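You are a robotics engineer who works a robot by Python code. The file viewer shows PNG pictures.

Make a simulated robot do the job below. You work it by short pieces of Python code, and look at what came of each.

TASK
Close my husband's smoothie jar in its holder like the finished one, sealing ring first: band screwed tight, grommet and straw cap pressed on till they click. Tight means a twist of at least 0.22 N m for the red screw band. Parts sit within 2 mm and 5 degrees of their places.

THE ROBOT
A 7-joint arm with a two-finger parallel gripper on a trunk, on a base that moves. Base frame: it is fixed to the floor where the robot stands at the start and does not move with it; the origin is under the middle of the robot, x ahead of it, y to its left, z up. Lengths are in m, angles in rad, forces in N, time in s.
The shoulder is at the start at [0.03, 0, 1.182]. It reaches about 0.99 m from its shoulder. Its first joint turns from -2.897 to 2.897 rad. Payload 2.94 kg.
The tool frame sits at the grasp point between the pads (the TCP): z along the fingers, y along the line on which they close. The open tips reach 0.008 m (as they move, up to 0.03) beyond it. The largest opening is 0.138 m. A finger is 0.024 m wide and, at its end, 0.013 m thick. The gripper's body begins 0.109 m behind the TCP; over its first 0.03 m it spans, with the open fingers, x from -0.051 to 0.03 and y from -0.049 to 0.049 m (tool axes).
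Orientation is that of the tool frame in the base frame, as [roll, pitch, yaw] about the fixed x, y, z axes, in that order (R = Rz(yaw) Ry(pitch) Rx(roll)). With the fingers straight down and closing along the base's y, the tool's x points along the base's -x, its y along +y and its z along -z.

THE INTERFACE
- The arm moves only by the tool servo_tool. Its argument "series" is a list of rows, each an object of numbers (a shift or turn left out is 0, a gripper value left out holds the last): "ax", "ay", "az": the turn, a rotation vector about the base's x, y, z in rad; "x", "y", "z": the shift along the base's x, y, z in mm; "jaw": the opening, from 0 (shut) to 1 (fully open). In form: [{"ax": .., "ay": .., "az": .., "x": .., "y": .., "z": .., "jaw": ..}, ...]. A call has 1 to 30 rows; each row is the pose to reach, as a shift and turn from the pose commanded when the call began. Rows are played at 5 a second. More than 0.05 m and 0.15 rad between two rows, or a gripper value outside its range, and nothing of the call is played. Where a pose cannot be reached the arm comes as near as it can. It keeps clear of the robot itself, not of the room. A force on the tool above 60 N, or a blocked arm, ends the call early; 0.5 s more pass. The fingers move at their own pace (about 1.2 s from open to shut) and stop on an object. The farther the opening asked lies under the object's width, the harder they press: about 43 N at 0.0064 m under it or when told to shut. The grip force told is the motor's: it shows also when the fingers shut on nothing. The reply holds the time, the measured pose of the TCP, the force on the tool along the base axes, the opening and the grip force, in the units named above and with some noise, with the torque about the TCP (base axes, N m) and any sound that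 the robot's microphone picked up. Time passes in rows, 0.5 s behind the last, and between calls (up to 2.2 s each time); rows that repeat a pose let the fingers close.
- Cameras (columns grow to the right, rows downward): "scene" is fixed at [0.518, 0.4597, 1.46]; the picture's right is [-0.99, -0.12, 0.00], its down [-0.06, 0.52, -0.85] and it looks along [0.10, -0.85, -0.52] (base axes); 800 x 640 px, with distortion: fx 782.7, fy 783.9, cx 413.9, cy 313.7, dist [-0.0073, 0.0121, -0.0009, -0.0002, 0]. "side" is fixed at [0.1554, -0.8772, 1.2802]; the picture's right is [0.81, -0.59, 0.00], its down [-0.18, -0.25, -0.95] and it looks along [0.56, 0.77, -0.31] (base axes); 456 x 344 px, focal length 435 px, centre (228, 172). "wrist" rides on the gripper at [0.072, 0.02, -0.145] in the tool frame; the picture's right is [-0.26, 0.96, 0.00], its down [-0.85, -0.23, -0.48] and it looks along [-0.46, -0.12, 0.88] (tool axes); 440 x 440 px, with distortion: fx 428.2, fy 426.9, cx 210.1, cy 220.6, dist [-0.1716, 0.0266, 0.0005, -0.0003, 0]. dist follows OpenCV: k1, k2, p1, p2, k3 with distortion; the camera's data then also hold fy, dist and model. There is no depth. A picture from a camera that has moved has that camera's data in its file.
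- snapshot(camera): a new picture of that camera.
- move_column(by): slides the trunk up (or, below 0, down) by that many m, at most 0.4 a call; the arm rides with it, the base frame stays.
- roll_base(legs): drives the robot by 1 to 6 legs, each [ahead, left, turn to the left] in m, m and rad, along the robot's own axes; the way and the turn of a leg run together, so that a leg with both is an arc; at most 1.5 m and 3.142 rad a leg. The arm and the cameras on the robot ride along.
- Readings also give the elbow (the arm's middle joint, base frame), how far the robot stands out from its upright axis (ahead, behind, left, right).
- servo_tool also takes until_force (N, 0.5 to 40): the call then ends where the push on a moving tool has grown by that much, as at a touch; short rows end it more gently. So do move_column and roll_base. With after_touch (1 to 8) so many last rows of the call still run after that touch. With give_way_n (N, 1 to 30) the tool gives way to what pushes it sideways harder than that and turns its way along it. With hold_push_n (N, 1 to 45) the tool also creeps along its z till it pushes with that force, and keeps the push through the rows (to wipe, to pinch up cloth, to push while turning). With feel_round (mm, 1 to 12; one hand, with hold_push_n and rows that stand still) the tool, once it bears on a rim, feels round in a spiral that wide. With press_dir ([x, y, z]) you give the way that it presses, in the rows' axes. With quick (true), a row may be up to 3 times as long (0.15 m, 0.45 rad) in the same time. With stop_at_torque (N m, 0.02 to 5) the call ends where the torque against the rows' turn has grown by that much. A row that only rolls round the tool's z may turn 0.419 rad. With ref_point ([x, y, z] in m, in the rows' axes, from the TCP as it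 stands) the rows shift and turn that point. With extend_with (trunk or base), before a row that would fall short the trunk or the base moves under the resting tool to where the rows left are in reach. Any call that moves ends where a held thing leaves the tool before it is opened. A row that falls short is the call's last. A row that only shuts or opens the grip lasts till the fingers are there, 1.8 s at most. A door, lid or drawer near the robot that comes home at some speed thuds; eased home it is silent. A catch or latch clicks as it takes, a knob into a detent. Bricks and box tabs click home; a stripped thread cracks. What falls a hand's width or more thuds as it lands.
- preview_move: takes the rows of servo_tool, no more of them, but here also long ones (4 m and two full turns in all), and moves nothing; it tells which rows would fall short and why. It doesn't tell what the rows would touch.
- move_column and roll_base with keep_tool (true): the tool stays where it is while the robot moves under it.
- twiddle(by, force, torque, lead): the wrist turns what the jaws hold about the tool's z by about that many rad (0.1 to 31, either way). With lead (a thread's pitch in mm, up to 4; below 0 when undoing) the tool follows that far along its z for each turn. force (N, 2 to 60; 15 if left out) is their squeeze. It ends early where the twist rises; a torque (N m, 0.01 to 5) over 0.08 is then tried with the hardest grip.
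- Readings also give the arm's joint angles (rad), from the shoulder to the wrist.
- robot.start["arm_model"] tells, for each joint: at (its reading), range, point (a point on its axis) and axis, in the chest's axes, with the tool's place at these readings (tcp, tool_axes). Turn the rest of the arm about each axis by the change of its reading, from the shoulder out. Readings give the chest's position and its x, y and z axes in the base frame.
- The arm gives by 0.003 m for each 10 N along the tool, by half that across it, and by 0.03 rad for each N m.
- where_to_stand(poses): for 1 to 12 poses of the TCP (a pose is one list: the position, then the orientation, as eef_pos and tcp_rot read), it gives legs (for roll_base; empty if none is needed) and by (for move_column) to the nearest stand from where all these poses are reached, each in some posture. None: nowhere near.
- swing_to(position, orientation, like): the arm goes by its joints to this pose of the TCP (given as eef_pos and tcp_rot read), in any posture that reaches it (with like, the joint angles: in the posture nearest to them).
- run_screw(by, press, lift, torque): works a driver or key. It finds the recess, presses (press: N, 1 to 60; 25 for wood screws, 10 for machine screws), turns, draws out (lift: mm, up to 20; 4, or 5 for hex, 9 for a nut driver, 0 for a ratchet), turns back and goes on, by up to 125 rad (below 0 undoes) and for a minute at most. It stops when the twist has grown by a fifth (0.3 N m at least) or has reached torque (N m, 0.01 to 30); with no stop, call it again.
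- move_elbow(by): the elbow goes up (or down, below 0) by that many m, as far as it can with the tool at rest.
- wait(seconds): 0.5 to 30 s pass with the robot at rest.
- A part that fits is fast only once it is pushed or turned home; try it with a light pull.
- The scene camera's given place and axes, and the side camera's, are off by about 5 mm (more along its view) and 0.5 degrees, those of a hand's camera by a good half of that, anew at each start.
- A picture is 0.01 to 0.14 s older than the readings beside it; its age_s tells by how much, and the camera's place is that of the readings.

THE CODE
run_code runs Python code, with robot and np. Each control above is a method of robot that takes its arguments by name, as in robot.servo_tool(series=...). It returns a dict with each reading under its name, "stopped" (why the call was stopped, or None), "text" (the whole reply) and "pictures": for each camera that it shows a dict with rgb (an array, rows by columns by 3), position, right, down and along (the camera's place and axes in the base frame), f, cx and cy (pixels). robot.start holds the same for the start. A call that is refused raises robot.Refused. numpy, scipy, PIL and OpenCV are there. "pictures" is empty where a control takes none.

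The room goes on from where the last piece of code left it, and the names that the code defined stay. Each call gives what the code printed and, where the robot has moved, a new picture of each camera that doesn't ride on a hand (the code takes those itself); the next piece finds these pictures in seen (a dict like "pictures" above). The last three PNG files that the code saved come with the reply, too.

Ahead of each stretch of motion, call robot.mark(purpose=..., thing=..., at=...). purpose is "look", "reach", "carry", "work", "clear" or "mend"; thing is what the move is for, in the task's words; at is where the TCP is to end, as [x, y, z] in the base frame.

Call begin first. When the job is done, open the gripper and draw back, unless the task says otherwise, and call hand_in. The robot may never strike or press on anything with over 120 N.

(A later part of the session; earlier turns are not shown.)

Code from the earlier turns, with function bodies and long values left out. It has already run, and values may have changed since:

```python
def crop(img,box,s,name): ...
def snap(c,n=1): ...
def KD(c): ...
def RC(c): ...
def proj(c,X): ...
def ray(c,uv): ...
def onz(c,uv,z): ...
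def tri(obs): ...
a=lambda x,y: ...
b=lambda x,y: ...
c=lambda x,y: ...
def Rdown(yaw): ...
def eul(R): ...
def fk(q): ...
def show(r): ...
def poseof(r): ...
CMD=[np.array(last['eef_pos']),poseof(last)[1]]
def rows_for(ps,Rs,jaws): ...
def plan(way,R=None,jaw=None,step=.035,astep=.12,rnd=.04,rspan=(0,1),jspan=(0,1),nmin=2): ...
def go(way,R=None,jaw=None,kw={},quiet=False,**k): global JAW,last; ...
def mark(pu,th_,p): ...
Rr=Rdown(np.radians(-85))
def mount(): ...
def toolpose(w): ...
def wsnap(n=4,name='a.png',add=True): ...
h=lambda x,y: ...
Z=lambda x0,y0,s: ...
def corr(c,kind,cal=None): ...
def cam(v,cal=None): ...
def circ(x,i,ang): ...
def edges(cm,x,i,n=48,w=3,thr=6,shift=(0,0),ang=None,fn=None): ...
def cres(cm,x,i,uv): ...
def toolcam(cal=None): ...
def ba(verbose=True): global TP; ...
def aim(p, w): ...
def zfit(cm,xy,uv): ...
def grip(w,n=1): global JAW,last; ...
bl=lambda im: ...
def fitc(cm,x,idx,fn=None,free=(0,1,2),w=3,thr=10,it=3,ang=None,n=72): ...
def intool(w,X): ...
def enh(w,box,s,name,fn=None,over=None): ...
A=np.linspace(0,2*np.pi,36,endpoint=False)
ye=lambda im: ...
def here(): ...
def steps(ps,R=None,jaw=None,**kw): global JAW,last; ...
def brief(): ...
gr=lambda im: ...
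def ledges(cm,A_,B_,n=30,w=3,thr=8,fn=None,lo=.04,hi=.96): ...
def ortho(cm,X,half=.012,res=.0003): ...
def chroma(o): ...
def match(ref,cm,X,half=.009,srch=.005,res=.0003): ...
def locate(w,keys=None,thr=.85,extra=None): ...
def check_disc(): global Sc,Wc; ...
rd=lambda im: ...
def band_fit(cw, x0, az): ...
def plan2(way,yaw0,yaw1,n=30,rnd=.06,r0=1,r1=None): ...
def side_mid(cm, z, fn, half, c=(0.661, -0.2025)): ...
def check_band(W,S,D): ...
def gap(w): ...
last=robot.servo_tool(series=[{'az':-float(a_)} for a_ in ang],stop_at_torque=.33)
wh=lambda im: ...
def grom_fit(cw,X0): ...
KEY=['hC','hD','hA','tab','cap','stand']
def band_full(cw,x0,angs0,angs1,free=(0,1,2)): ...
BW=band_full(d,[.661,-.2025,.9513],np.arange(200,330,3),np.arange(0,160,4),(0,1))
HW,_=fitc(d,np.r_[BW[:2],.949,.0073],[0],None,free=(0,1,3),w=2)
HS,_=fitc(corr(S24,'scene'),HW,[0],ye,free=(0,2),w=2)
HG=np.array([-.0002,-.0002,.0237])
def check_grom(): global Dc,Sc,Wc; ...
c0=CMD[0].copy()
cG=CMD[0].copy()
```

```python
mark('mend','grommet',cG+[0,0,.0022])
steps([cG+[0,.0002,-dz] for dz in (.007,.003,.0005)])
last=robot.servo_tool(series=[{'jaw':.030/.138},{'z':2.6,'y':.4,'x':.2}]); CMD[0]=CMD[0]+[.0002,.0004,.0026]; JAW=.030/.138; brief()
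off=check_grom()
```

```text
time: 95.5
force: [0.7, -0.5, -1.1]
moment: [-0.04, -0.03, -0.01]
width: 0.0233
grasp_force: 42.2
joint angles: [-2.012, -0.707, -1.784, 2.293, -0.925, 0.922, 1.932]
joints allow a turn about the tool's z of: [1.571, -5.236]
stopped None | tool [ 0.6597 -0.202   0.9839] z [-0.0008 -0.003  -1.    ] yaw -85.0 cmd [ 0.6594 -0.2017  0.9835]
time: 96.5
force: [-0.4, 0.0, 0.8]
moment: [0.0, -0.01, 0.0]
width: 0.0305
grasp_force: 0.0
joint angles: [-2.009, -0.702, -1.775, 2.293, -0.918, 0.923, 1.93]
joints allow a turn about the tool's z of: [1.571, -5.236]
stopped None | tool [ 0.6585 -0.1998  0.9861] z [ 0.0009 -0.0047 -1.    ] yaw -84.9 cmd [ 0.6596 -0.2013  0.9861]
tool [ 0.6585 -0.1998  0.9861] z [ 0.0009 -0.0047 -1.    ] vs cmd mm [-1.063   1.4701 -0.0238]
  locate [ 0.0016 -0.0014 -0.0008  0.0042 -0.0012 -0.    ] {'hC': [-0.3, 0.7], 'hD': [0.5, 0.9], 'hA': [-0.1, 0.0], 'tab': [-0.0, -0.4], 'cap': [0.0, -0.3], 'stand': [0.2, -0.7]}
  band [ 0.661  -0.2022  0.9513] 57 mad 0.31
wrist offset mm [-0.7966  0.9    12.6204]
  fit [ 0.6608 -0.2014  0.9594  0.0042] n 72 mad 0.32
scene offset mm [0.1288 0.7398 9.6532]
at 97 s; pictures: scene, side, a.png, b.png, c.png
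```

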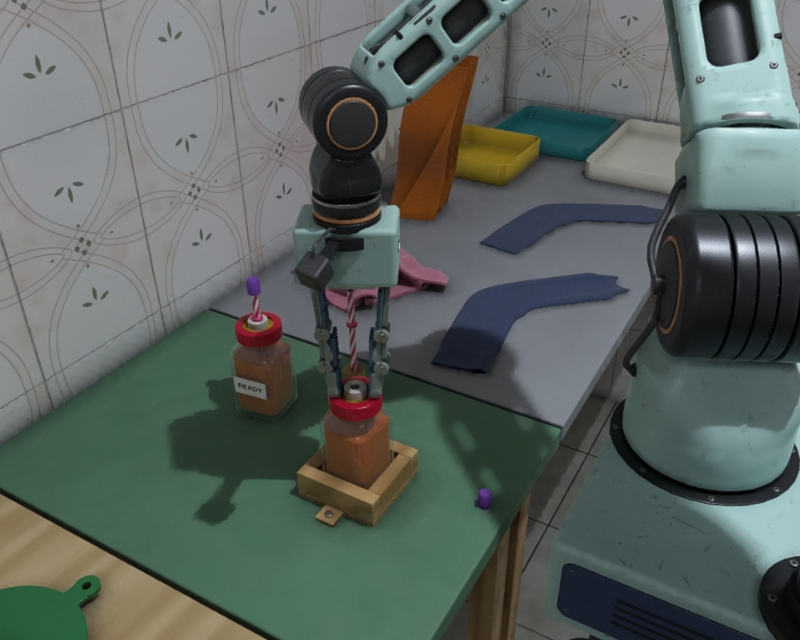

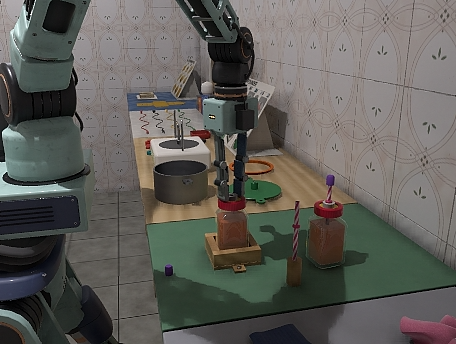

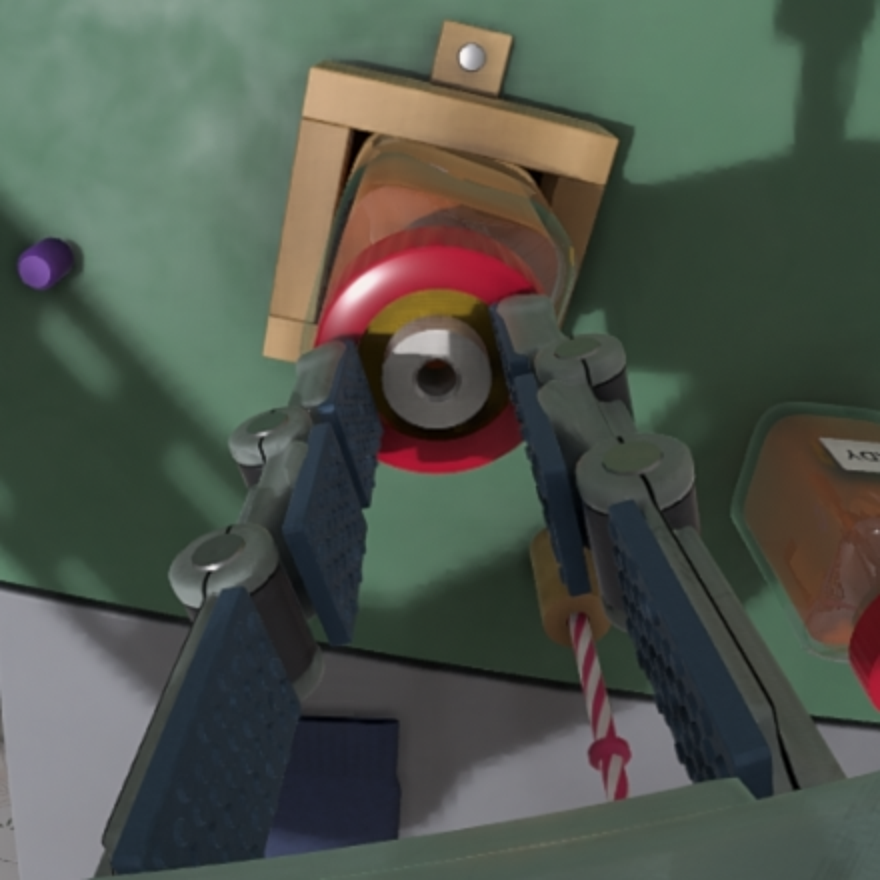

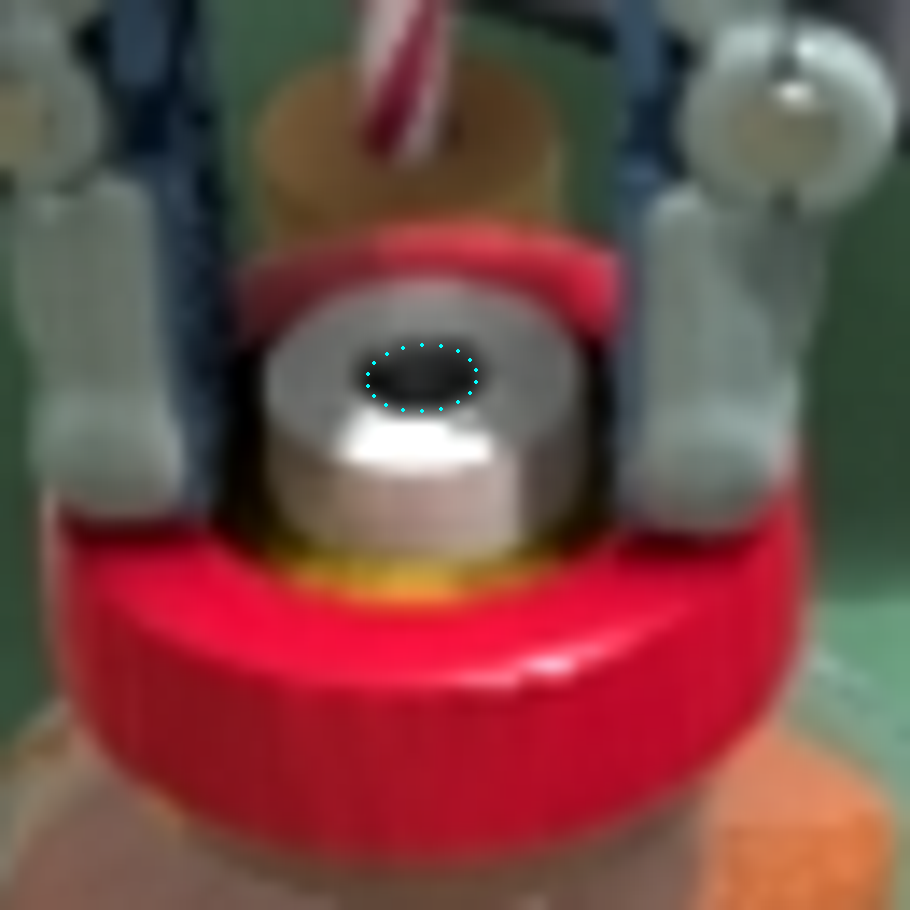

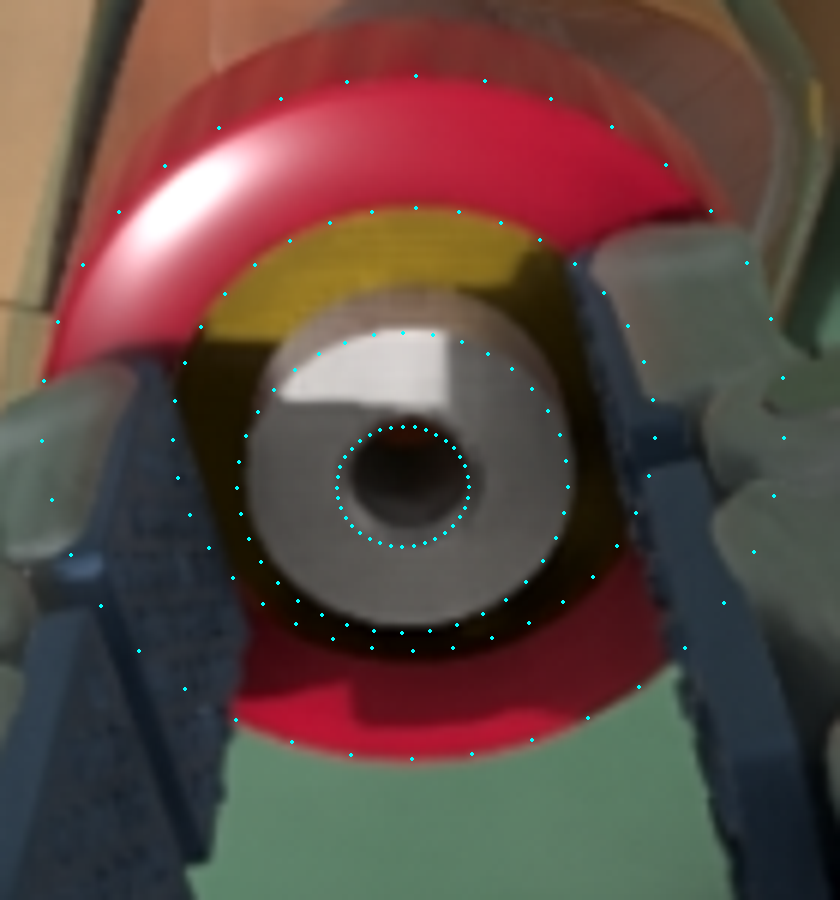

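```python
cG=CMD[0]+[.0005,-.0006,-.0005]; mark('work','grommet',cG-[0,0,.0015])
steps([cG]*3,jaw=.013/.138)
steps([cG+[0,0,-dz] for dz in (.0015,.003,.0045,.006,.0075,.009,.009)])
off=check_grom()
```

```text
time: 97.7
force: [0.6, 0.8, -0.3]
mean force: [0.22, 1.23, -0.09]
moment: [0.04, -0.02, -0.02]
width: 0.0233
grasp_force: 38.9
joint angles: [-2.009, -0.703, -1.778, 2.293, -0.922, 0.922, 1.929]
joints allow a turn about the tool's z of: [1.571, -5.236]
stopped None | tool [ 0.6612 -0.2019  0.9854] z [ 0.0025 -0.0034 -1.    ] yaw -84.9 cmd [ 0.6601 -0.2019  0.9856]
time: 99.2
force: [-2.8, 0.5, 23.6]
moment: [0.02, 0.12, -0.02]
width: 0.0233
grasp_force: 38.5
joint angles: [-2.021, -0.707, -1.791, 2.29, -0.927, 0.92, 1.932]
joints allow a turn about the tool's z of: [1.571, -5.236]
heard: snap
stopped None | tool [ 0.6594 -0.2013  0.9839] z [ 0.0007 -0.0048 -1.    ] yaw -84.8 cmd [ 0.6601 -0.2019  0.9766]
tool [ 0.6594 -0.2013  0.9839] z [ 0.0007 -0.0048 -1.    ] vs cmd mm [-0.6962  0.5379  7.2871]
  locate [ 0.0011 -0.0001 -0.0005  0.0015 -0.003  -0.0013] {'hC': [-0.3, 0.5], 'hD': [0.4, 0.5], 'hA': [0.1, -0.2], 'tab': [-0.2, -0.7], 'cap': [0.1, -0.2]}
  band [ 0.6608 -0.2023  0.9513] 54 mad 0.39
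wrist offset mm [-0.1774  0.6581 10.7688]
  fit [ 0.6614 -0.2018  0.9582  0.0042] n 72 mad 0.58
scene offset mm [0.7219 0.4104 8.4806]
at 99 s; pictures: scene, side, a.png, b.png, c.png
```

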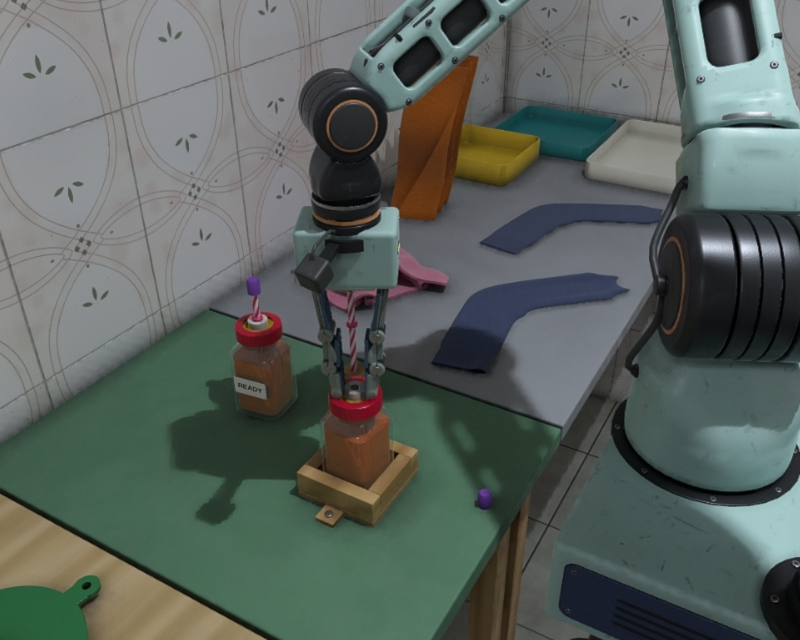

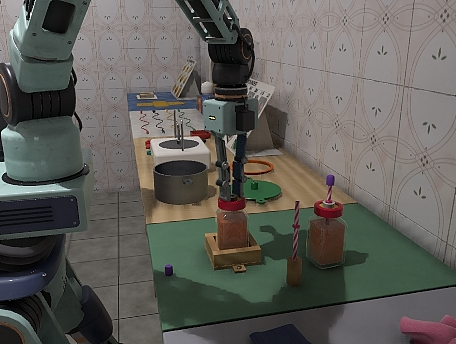

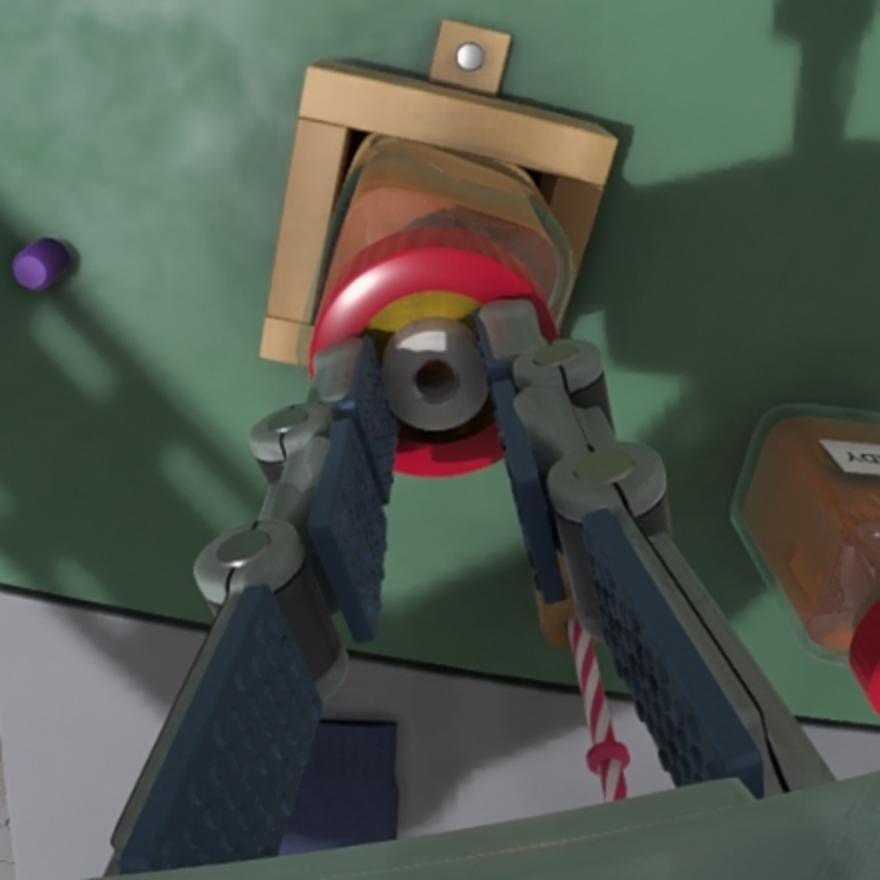

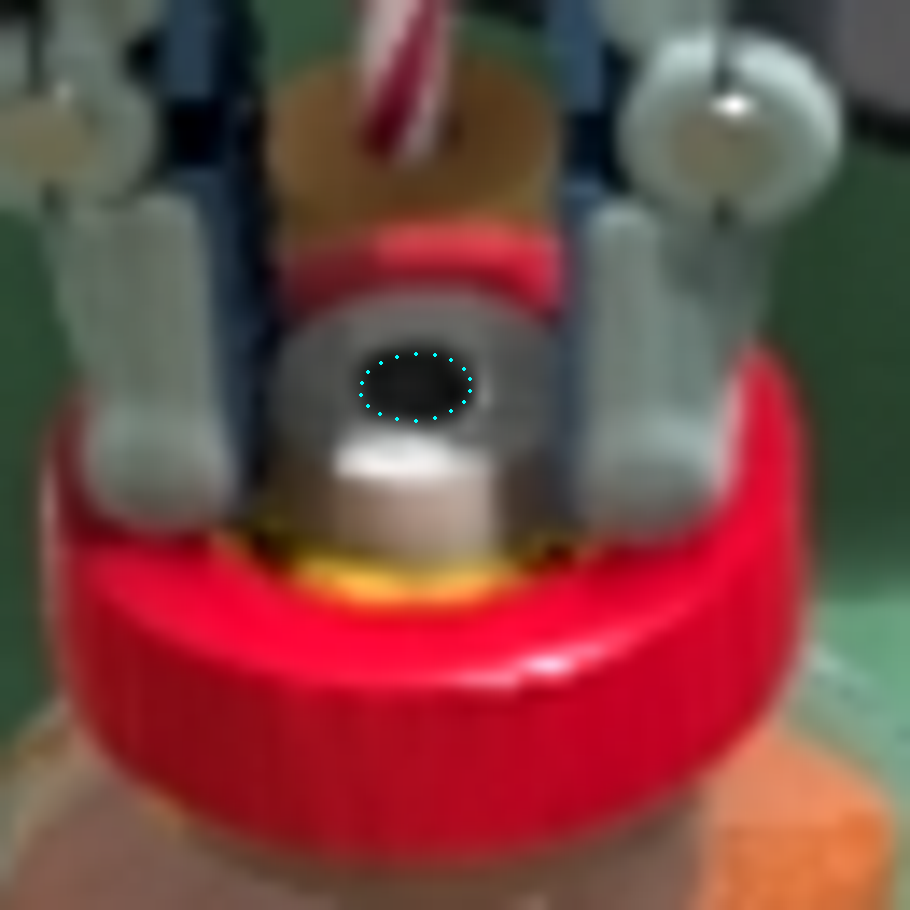

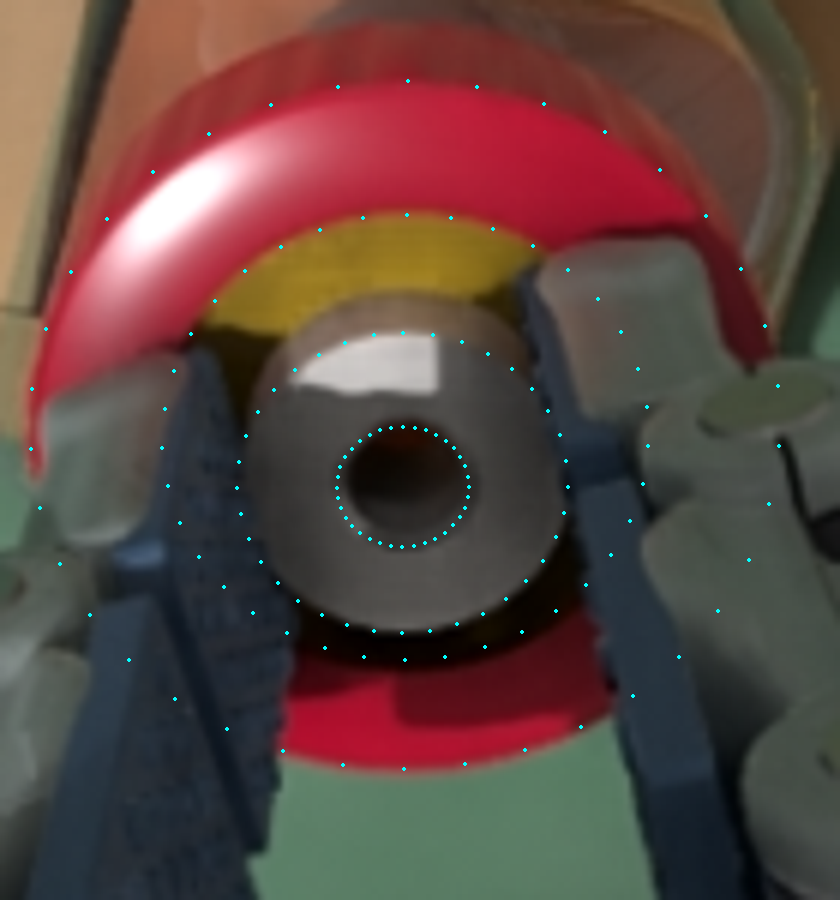

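```python
steps([cG+[0,0,-dz] for dz in (.006,.003,.0015,.0007,.0007,.0007)])
off=check_grom()
```

```text
time: 100.5
force: [-0.6, 2.2, -0.2]
mean force: [-0.39, 2.89, -0.36]
moment: [0.05, 0.05, 0.02]
width: 0.0233
grasp_force: 38.5
joint angles: [-2.014, -0.705, -1.785, 2.292, -0.92, 0.92, 1.927]
joints allow a turn about the tool's z of: [1.571, -5.236]
stopped None | tool [ 0.6601 -0.2016  0.984 ] z [-0.0003 -0.0022 -1.    ] yaw -85.0 cmd [ 0.6601 -0.2019  0.9849]
tool [ 0.6601 -0.2016  0.984 ] z [-0.0003 -0.0022 -1.    ] vs cmd mm [-0.0186  0.2468 -0.8942]
  locate [ 0.0006 -0.0001 -0.0004  0.0014 -0.0023 -0.0002] {'hC': [-0.3, 0.5], 'hD': [0.4, 0.4], 'hA': [0.1, -0.2], 'tab': [-0.2, -0.7], 'cap': [0.2, -0.2]}
  band [ 0.6609 -0.2025  0.9513] 54 mad 0.41
wrist offset mm [-0.1804  0.6579 10.9048]
  fit [ 0.6613 -0.202   0.9586  0.0042] n 71 mad 0.58
scene offset mm [0.5992 0.1968 8.8992]
at 101 s; pictures: scene, side, a.png, b.png, c.png
```

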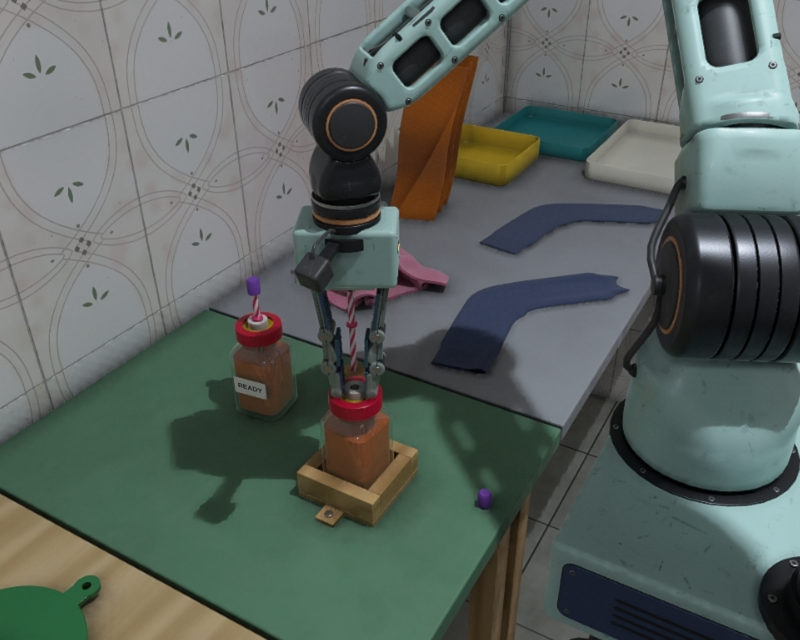

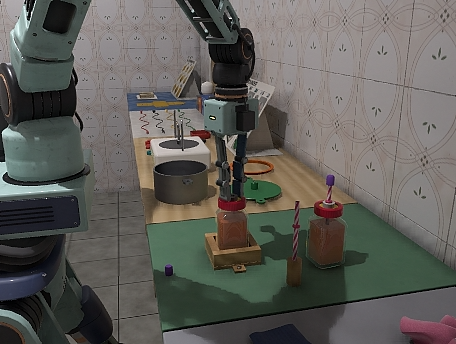

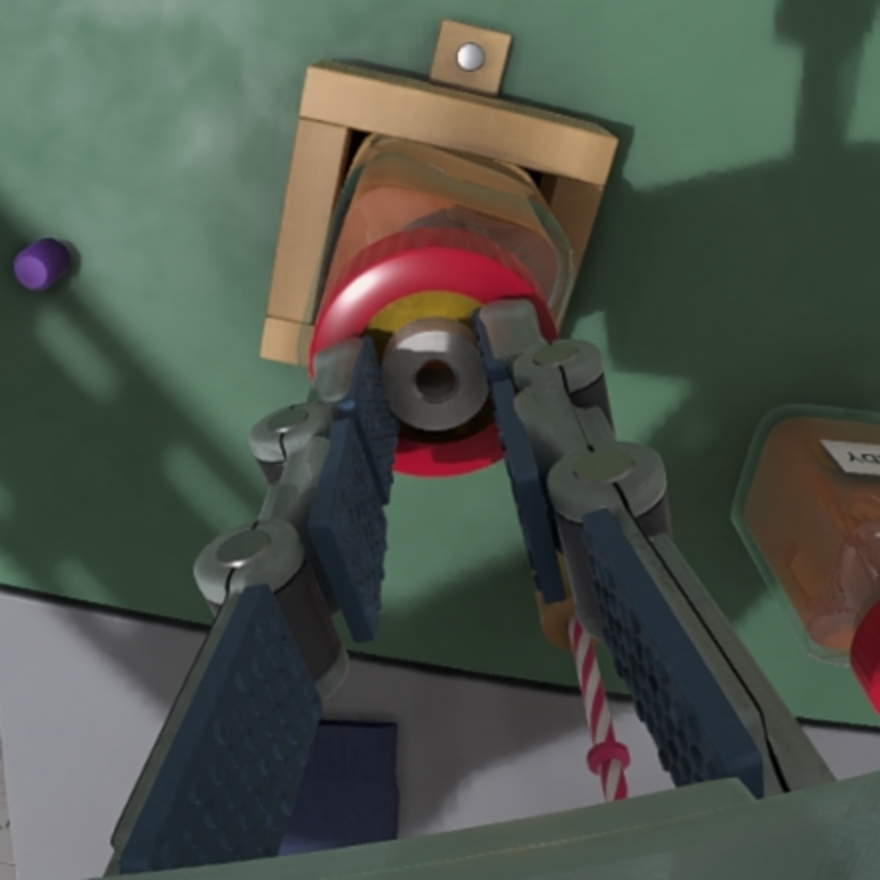

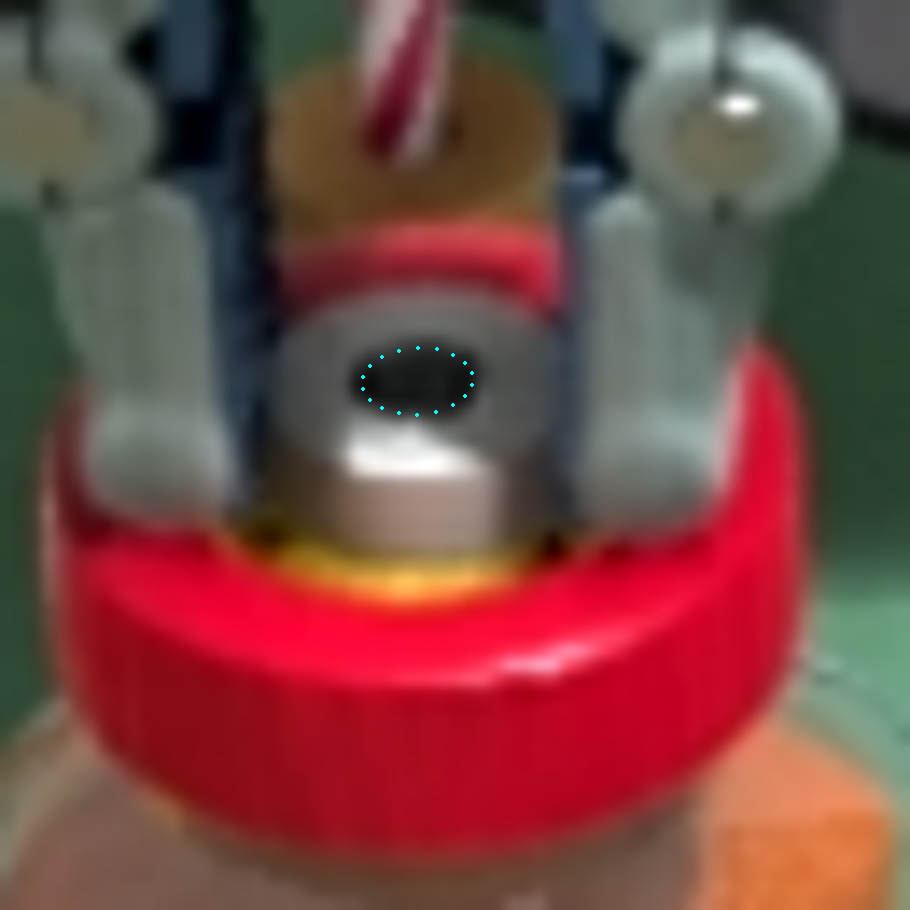

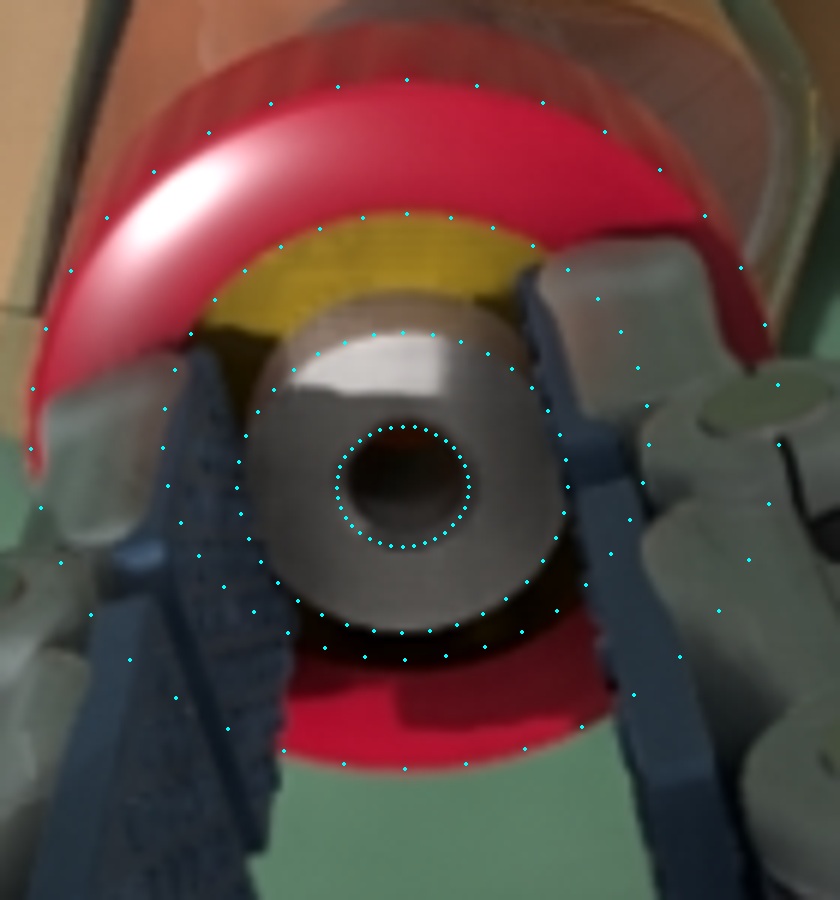

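```python
steps([cG+[0,.0002,.0003]]*3)
off=check_grom()
```

```text
time: 101.2
force: [0.5, 3.2, 0.3]
mean force: [0.11, 2.9, -0.74]
moment: [0.04, -0.03, 0.03]
width: 0.0233
grasp_force: 38.4
joint angles: [-2.011, -0.705, -1.784, 2.29, -0.918, 0.92, 1.923]
joints allow a turn about the tool's z of: [1.571, -5.236]
stopped None | tool [ 0.6598 -0.2014  0.9829] z [-0.0016  0.0004 -1.    ] yaw -84.9 cmd [ 0.6601 -0.2017  0.9859]
tool [ 0.6598 -0.2014  0.9829] z [-0.0016  0.0004 -1.    ] vs cmd mm [-0.3041  0.3036 -3.0676]
  locate [ 0.001  -0.0006  0.0005  0.0011 -0.0024 -0.0007] {'hC': [-0.3, 0.4], 'hD': [0.5, 0.4], 'hA': [0.0, -0.1], 'tab': [-0.1, -0.7], 'cap': [0.1, -0.2]}
  band [ 0.661  -0.2026  0.9513] 54 mad 0.31
wrist offset mm [-0.1784  0.5597 10.7132]
  fit [ 0.6612 -0.2022  0.9585  0.0042] n 72 mad 0.59
scene offset mm [0.5662 0.0195 8.8158]
at 101 s; pictures: scene, side, a.png, b.png, c.png
```

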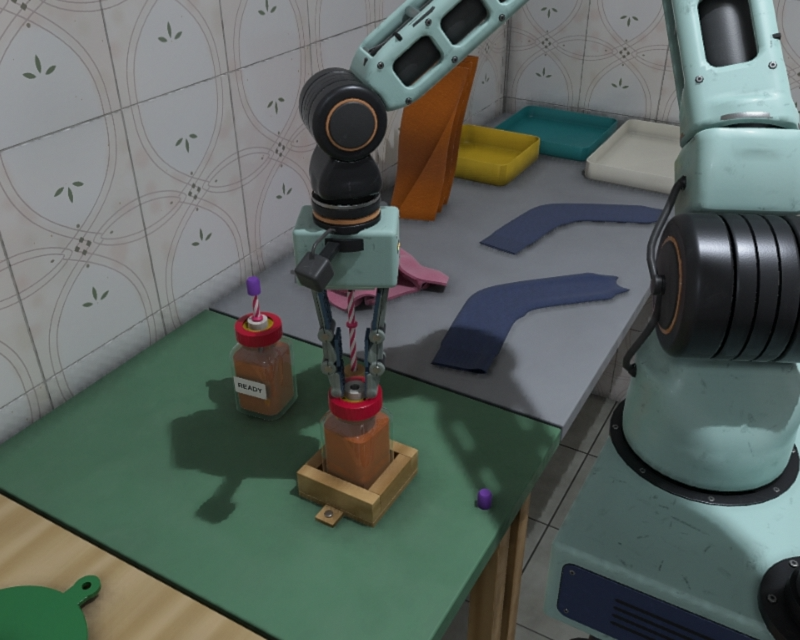

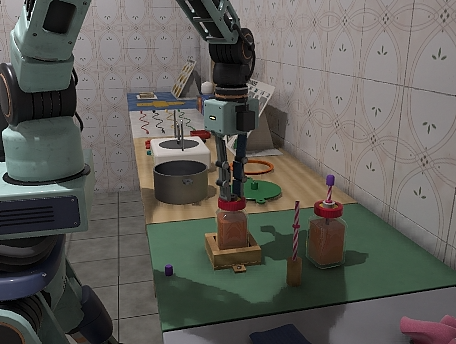

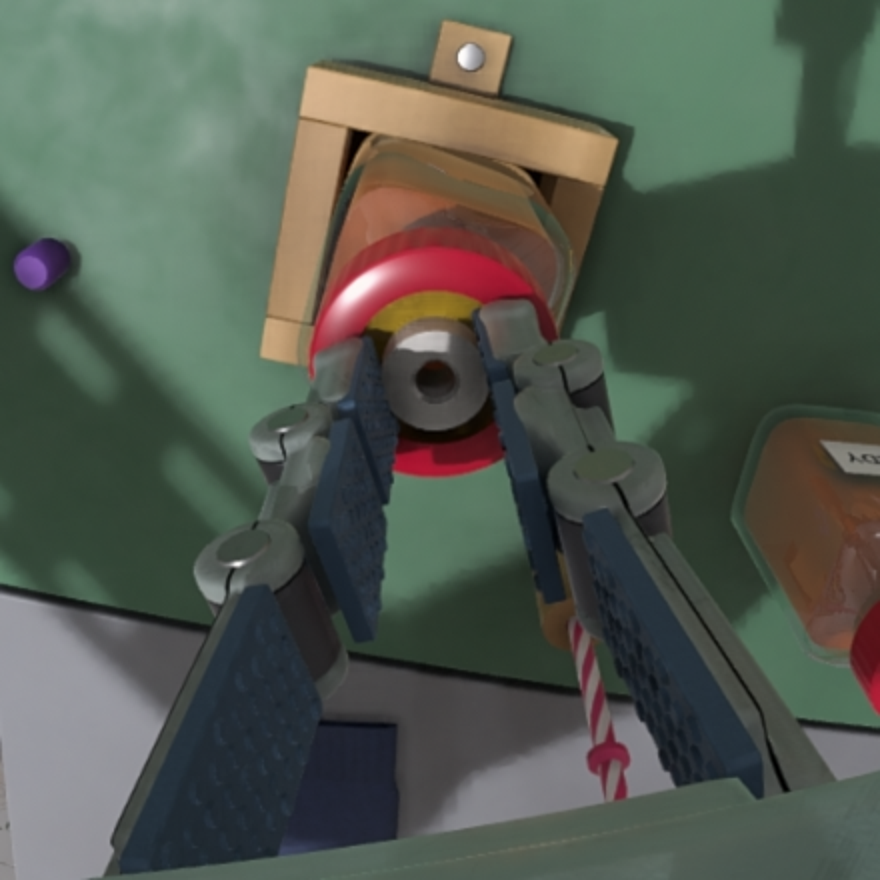

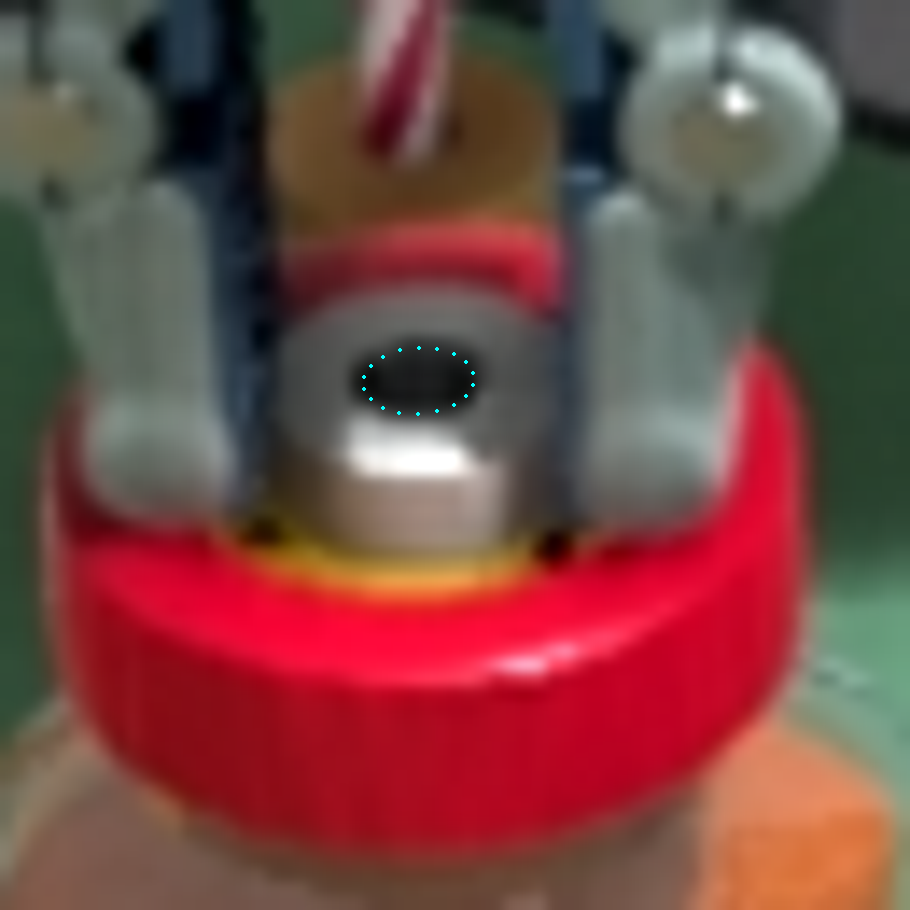

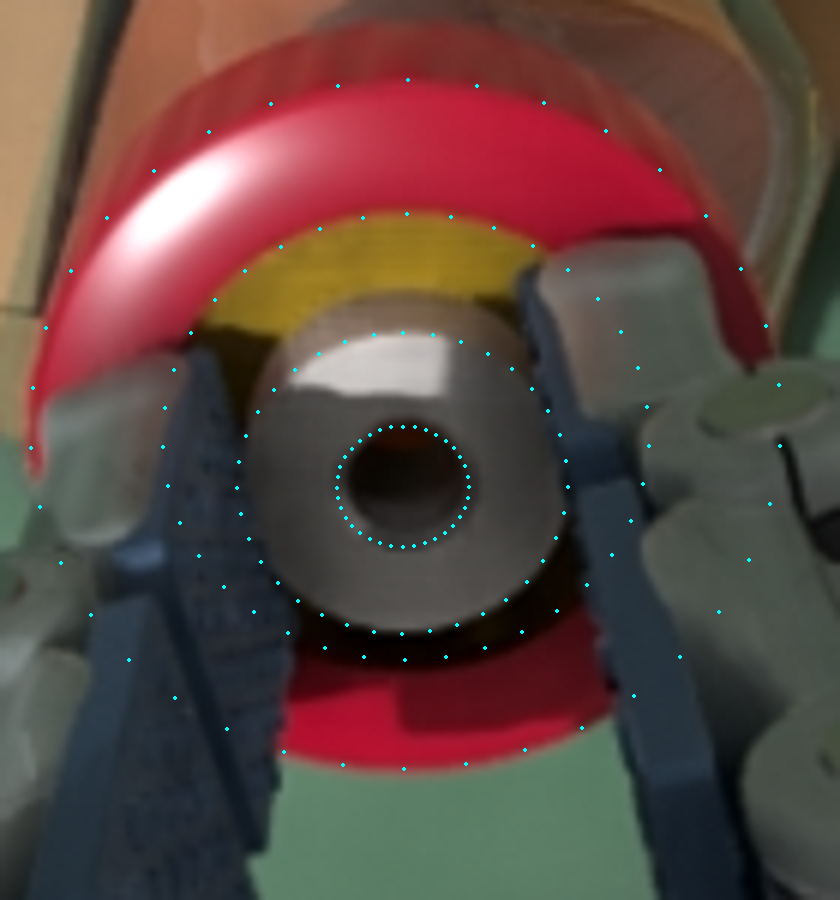

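```python
steps([cG+[0,.0005,.0018]]*3)
off=check_grom()
```

```text
time: 101.9
force: [0.1, 3.6, -2.1]
mean force: [0.39, 3.02, -2.77]
moment: [0.11, -0.03, 0.07]
width: 0.0233
grasp_force: 38.2
joint angles: [-2.009, -0.707, -1.784, 2.29, -0.918, 0.92, 1.922]
joints allow a turn about the tool's z of: [1.571, -5.236]
stopped None | tool [ 0.6598 -0.2016  0.9829] z [-0.0017  0.0014 -1.    ] yaw -84.9 cmd [ 0.6601 -0.2014  0.9874]
tool [ 0.6598 -0.2016  0.9829] z [-0.0017  0.0014 -1.    ] vs cmd mm [-0.3035 -0.2543 -4.5394]
  locate [ 0.0009 -0.0005  0.0005  0.0011 -0.0029 -0.0007] {'hC': [-0.4, 0.4], 'hD': [0.5, 0.4], 'hA': [0.0, -0.1], 'tab': [-0.1, -0.7], 'cap': [0.2, -0.2]}
  band [ 0.661  -0.2027  0.9513] 55 mad 0.29
wrist offset mm [-0.2364  0.536  10.6928]
  fit [ 0.6611 -0.2023  0.9585  0.0042] n 72 mad 0.55
scene offset mm [ 0.4778 -0.1561  8.7952]
at 102 s; pictures: scene, side, a.png, b.png, c.png
```

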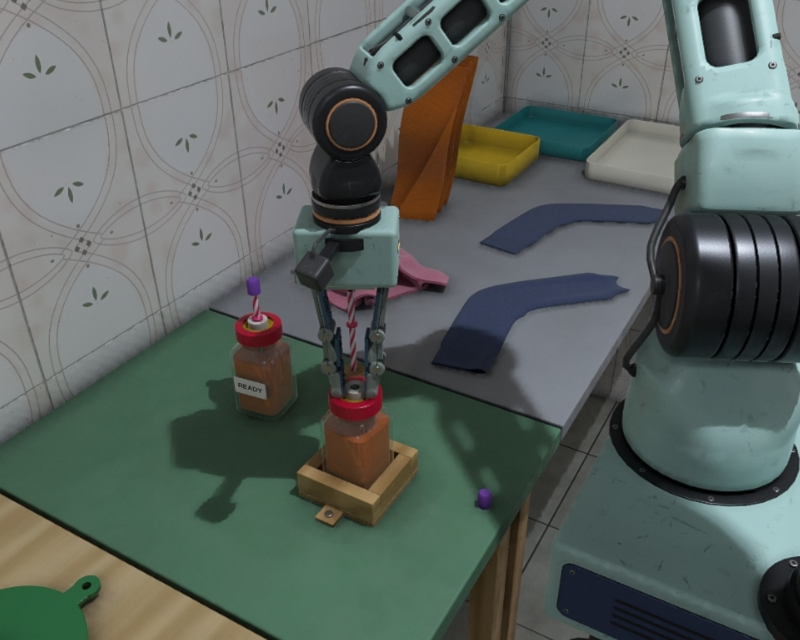

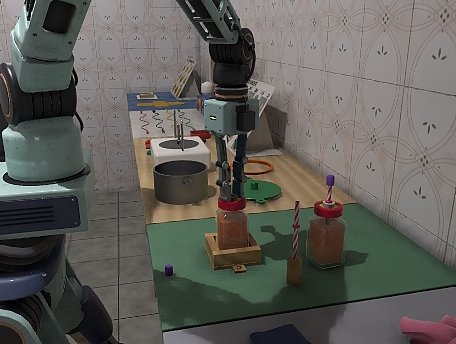

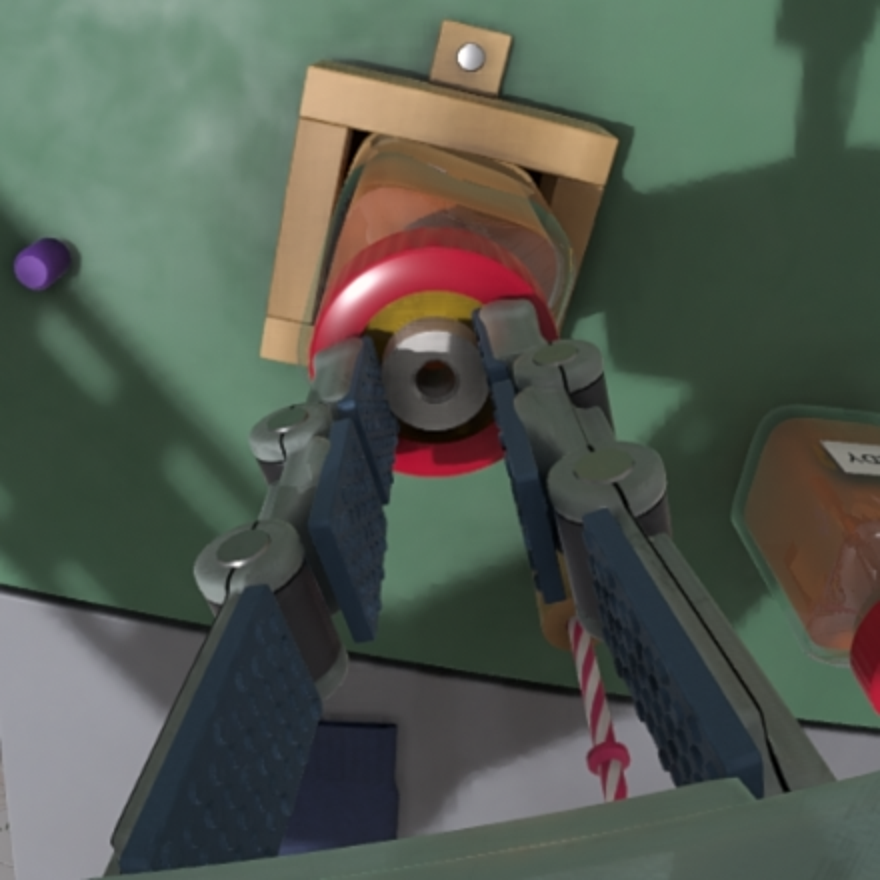

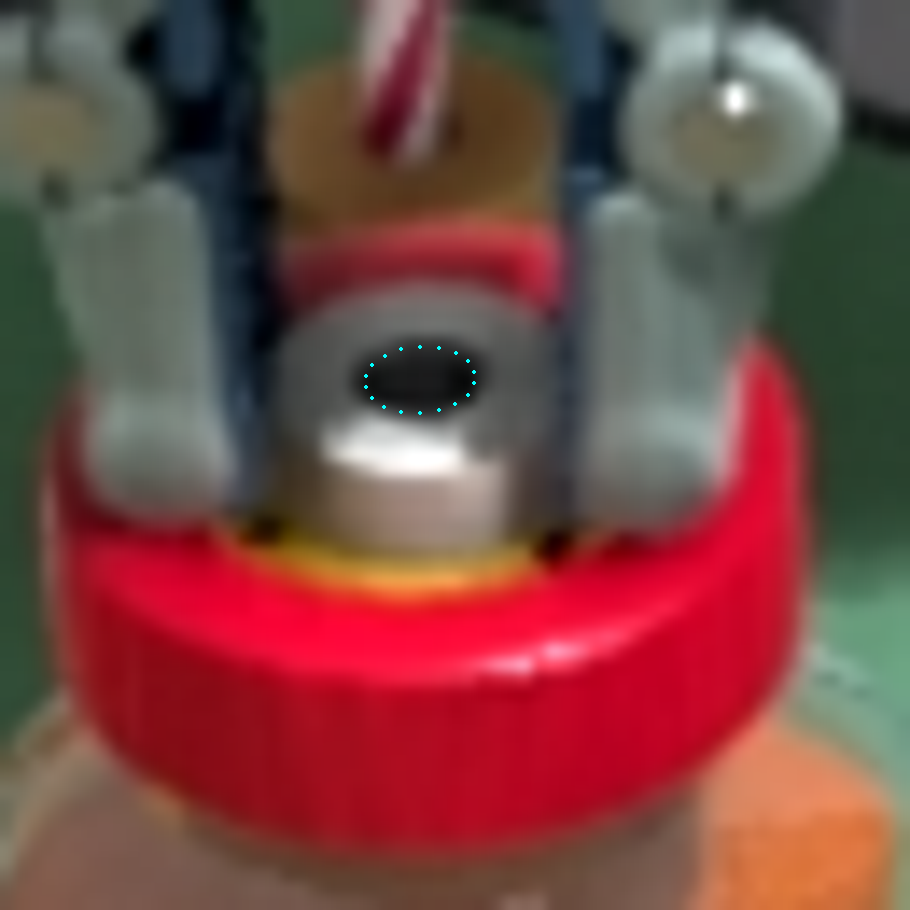

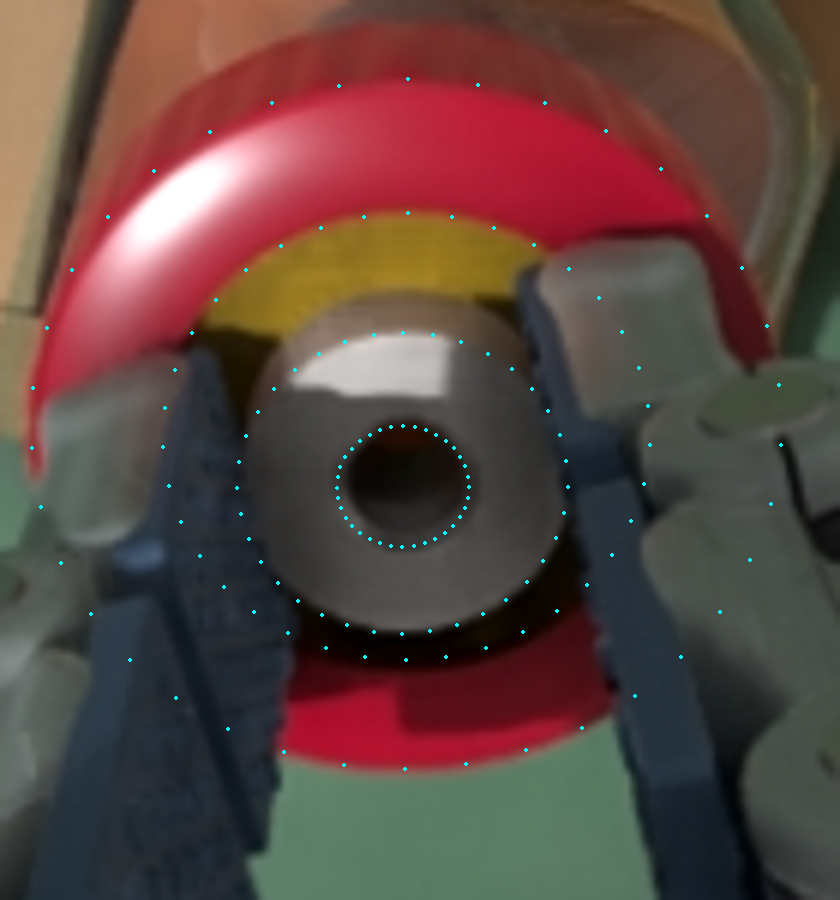

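```python
c0=CMD[0].copy(); p=np.array([.663,-.215,1.035])
mark('clear','grommet',p)
grip(.034)
go([c0+[0,0,.03],p],Rr,step=.025,quiet=True)
W27=wsnap(6,name='b.png'); S27=snap('scene',10); D27=snap('side',10)
p=np.array([.6932,-.3555,1.028])
mark('reach','straw',[.6935,-.3564,.993])
go([[.69,-.34,1.046],p],step=.03,quiet=True); brief()
W28=wsnap(6); S28=snap('scene',6); D28=snap('side',6); crop(S28['rgb'],(300,230,400,420),5,'c.png')
```

```text
time: 102.9
eef_pos: [0.6598, -0.2015, 0.9837]
tcp_rot: [3.14, 0.001, 1.66]
force: [0.2, 0.0, -0.4]
mean force: [-0.05, 0.74, -0.09]
moment: [0.03, 0.02, 0.01]
width: 0.0346
grasp_force: 0.2
joint angles: [-2.012, -0.705, -1.785, 2.292, -0.92, 0.92, 1.925]
elbow: [0.3859, -0.3001, 1.4503]
joints allow a turn about the tool's z of: [1.571, -5.236]
trunk travel left (down, up): [-0.402, 0.051]
robot x, y, heading: [0.3121, -0.0542, -0.394]
stands out: [0.434, 0.283, 0.283, 0.283]
chest position: [0.3141, -0.0529, 1.1819]
chest axes: [[0.9238, -0.3829, 0.0], [0.3829, 0.9238, 0.0], [0.0, 0.0, 1.0]]
rows 3 stopped None err mm [ 2.3  0.8 -1.9] rot [ 0.0014 -0.0045  0.0009]
tool [ 0.6644 -0.2148  1.0339] z [ 0.0028 -0.0005 -1.    ] vs cmd mm [ 1.3591  0.1857 -1.0575]
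rows 8 stopped None err mm [ 0.8 -1.4  1.4] rot [ 0.0023 -0.0034  0.0009]
time: 105.8
force: [-0.2, -0.1, 0.6]
moment: [-0.01, 0.02, -0.01]
width: 0.0346
grasp_force: 0.1
joint angles: [-1.918, -0.848, -1.822, 1.88, -0.901, 1.182, 1.515]
joints allow a turn about the tool's z of: [1.92, -4.712]
stopped None | tool [ 0.6931 -0.3577  1.0284] z [-0.0002 -0.     -1.    ] yaw -84.9 cmd [ 0.6932 -0.3555  1.028 ]
tool [ 0.6931 -0.3577  1.0285] z [ 0.      0.0001 -1.    ] vs cmd mm [-0.0745 -2.1724  0.4908]
at 106 s; pictures: scene, side, b.png, a.png, c.png
```

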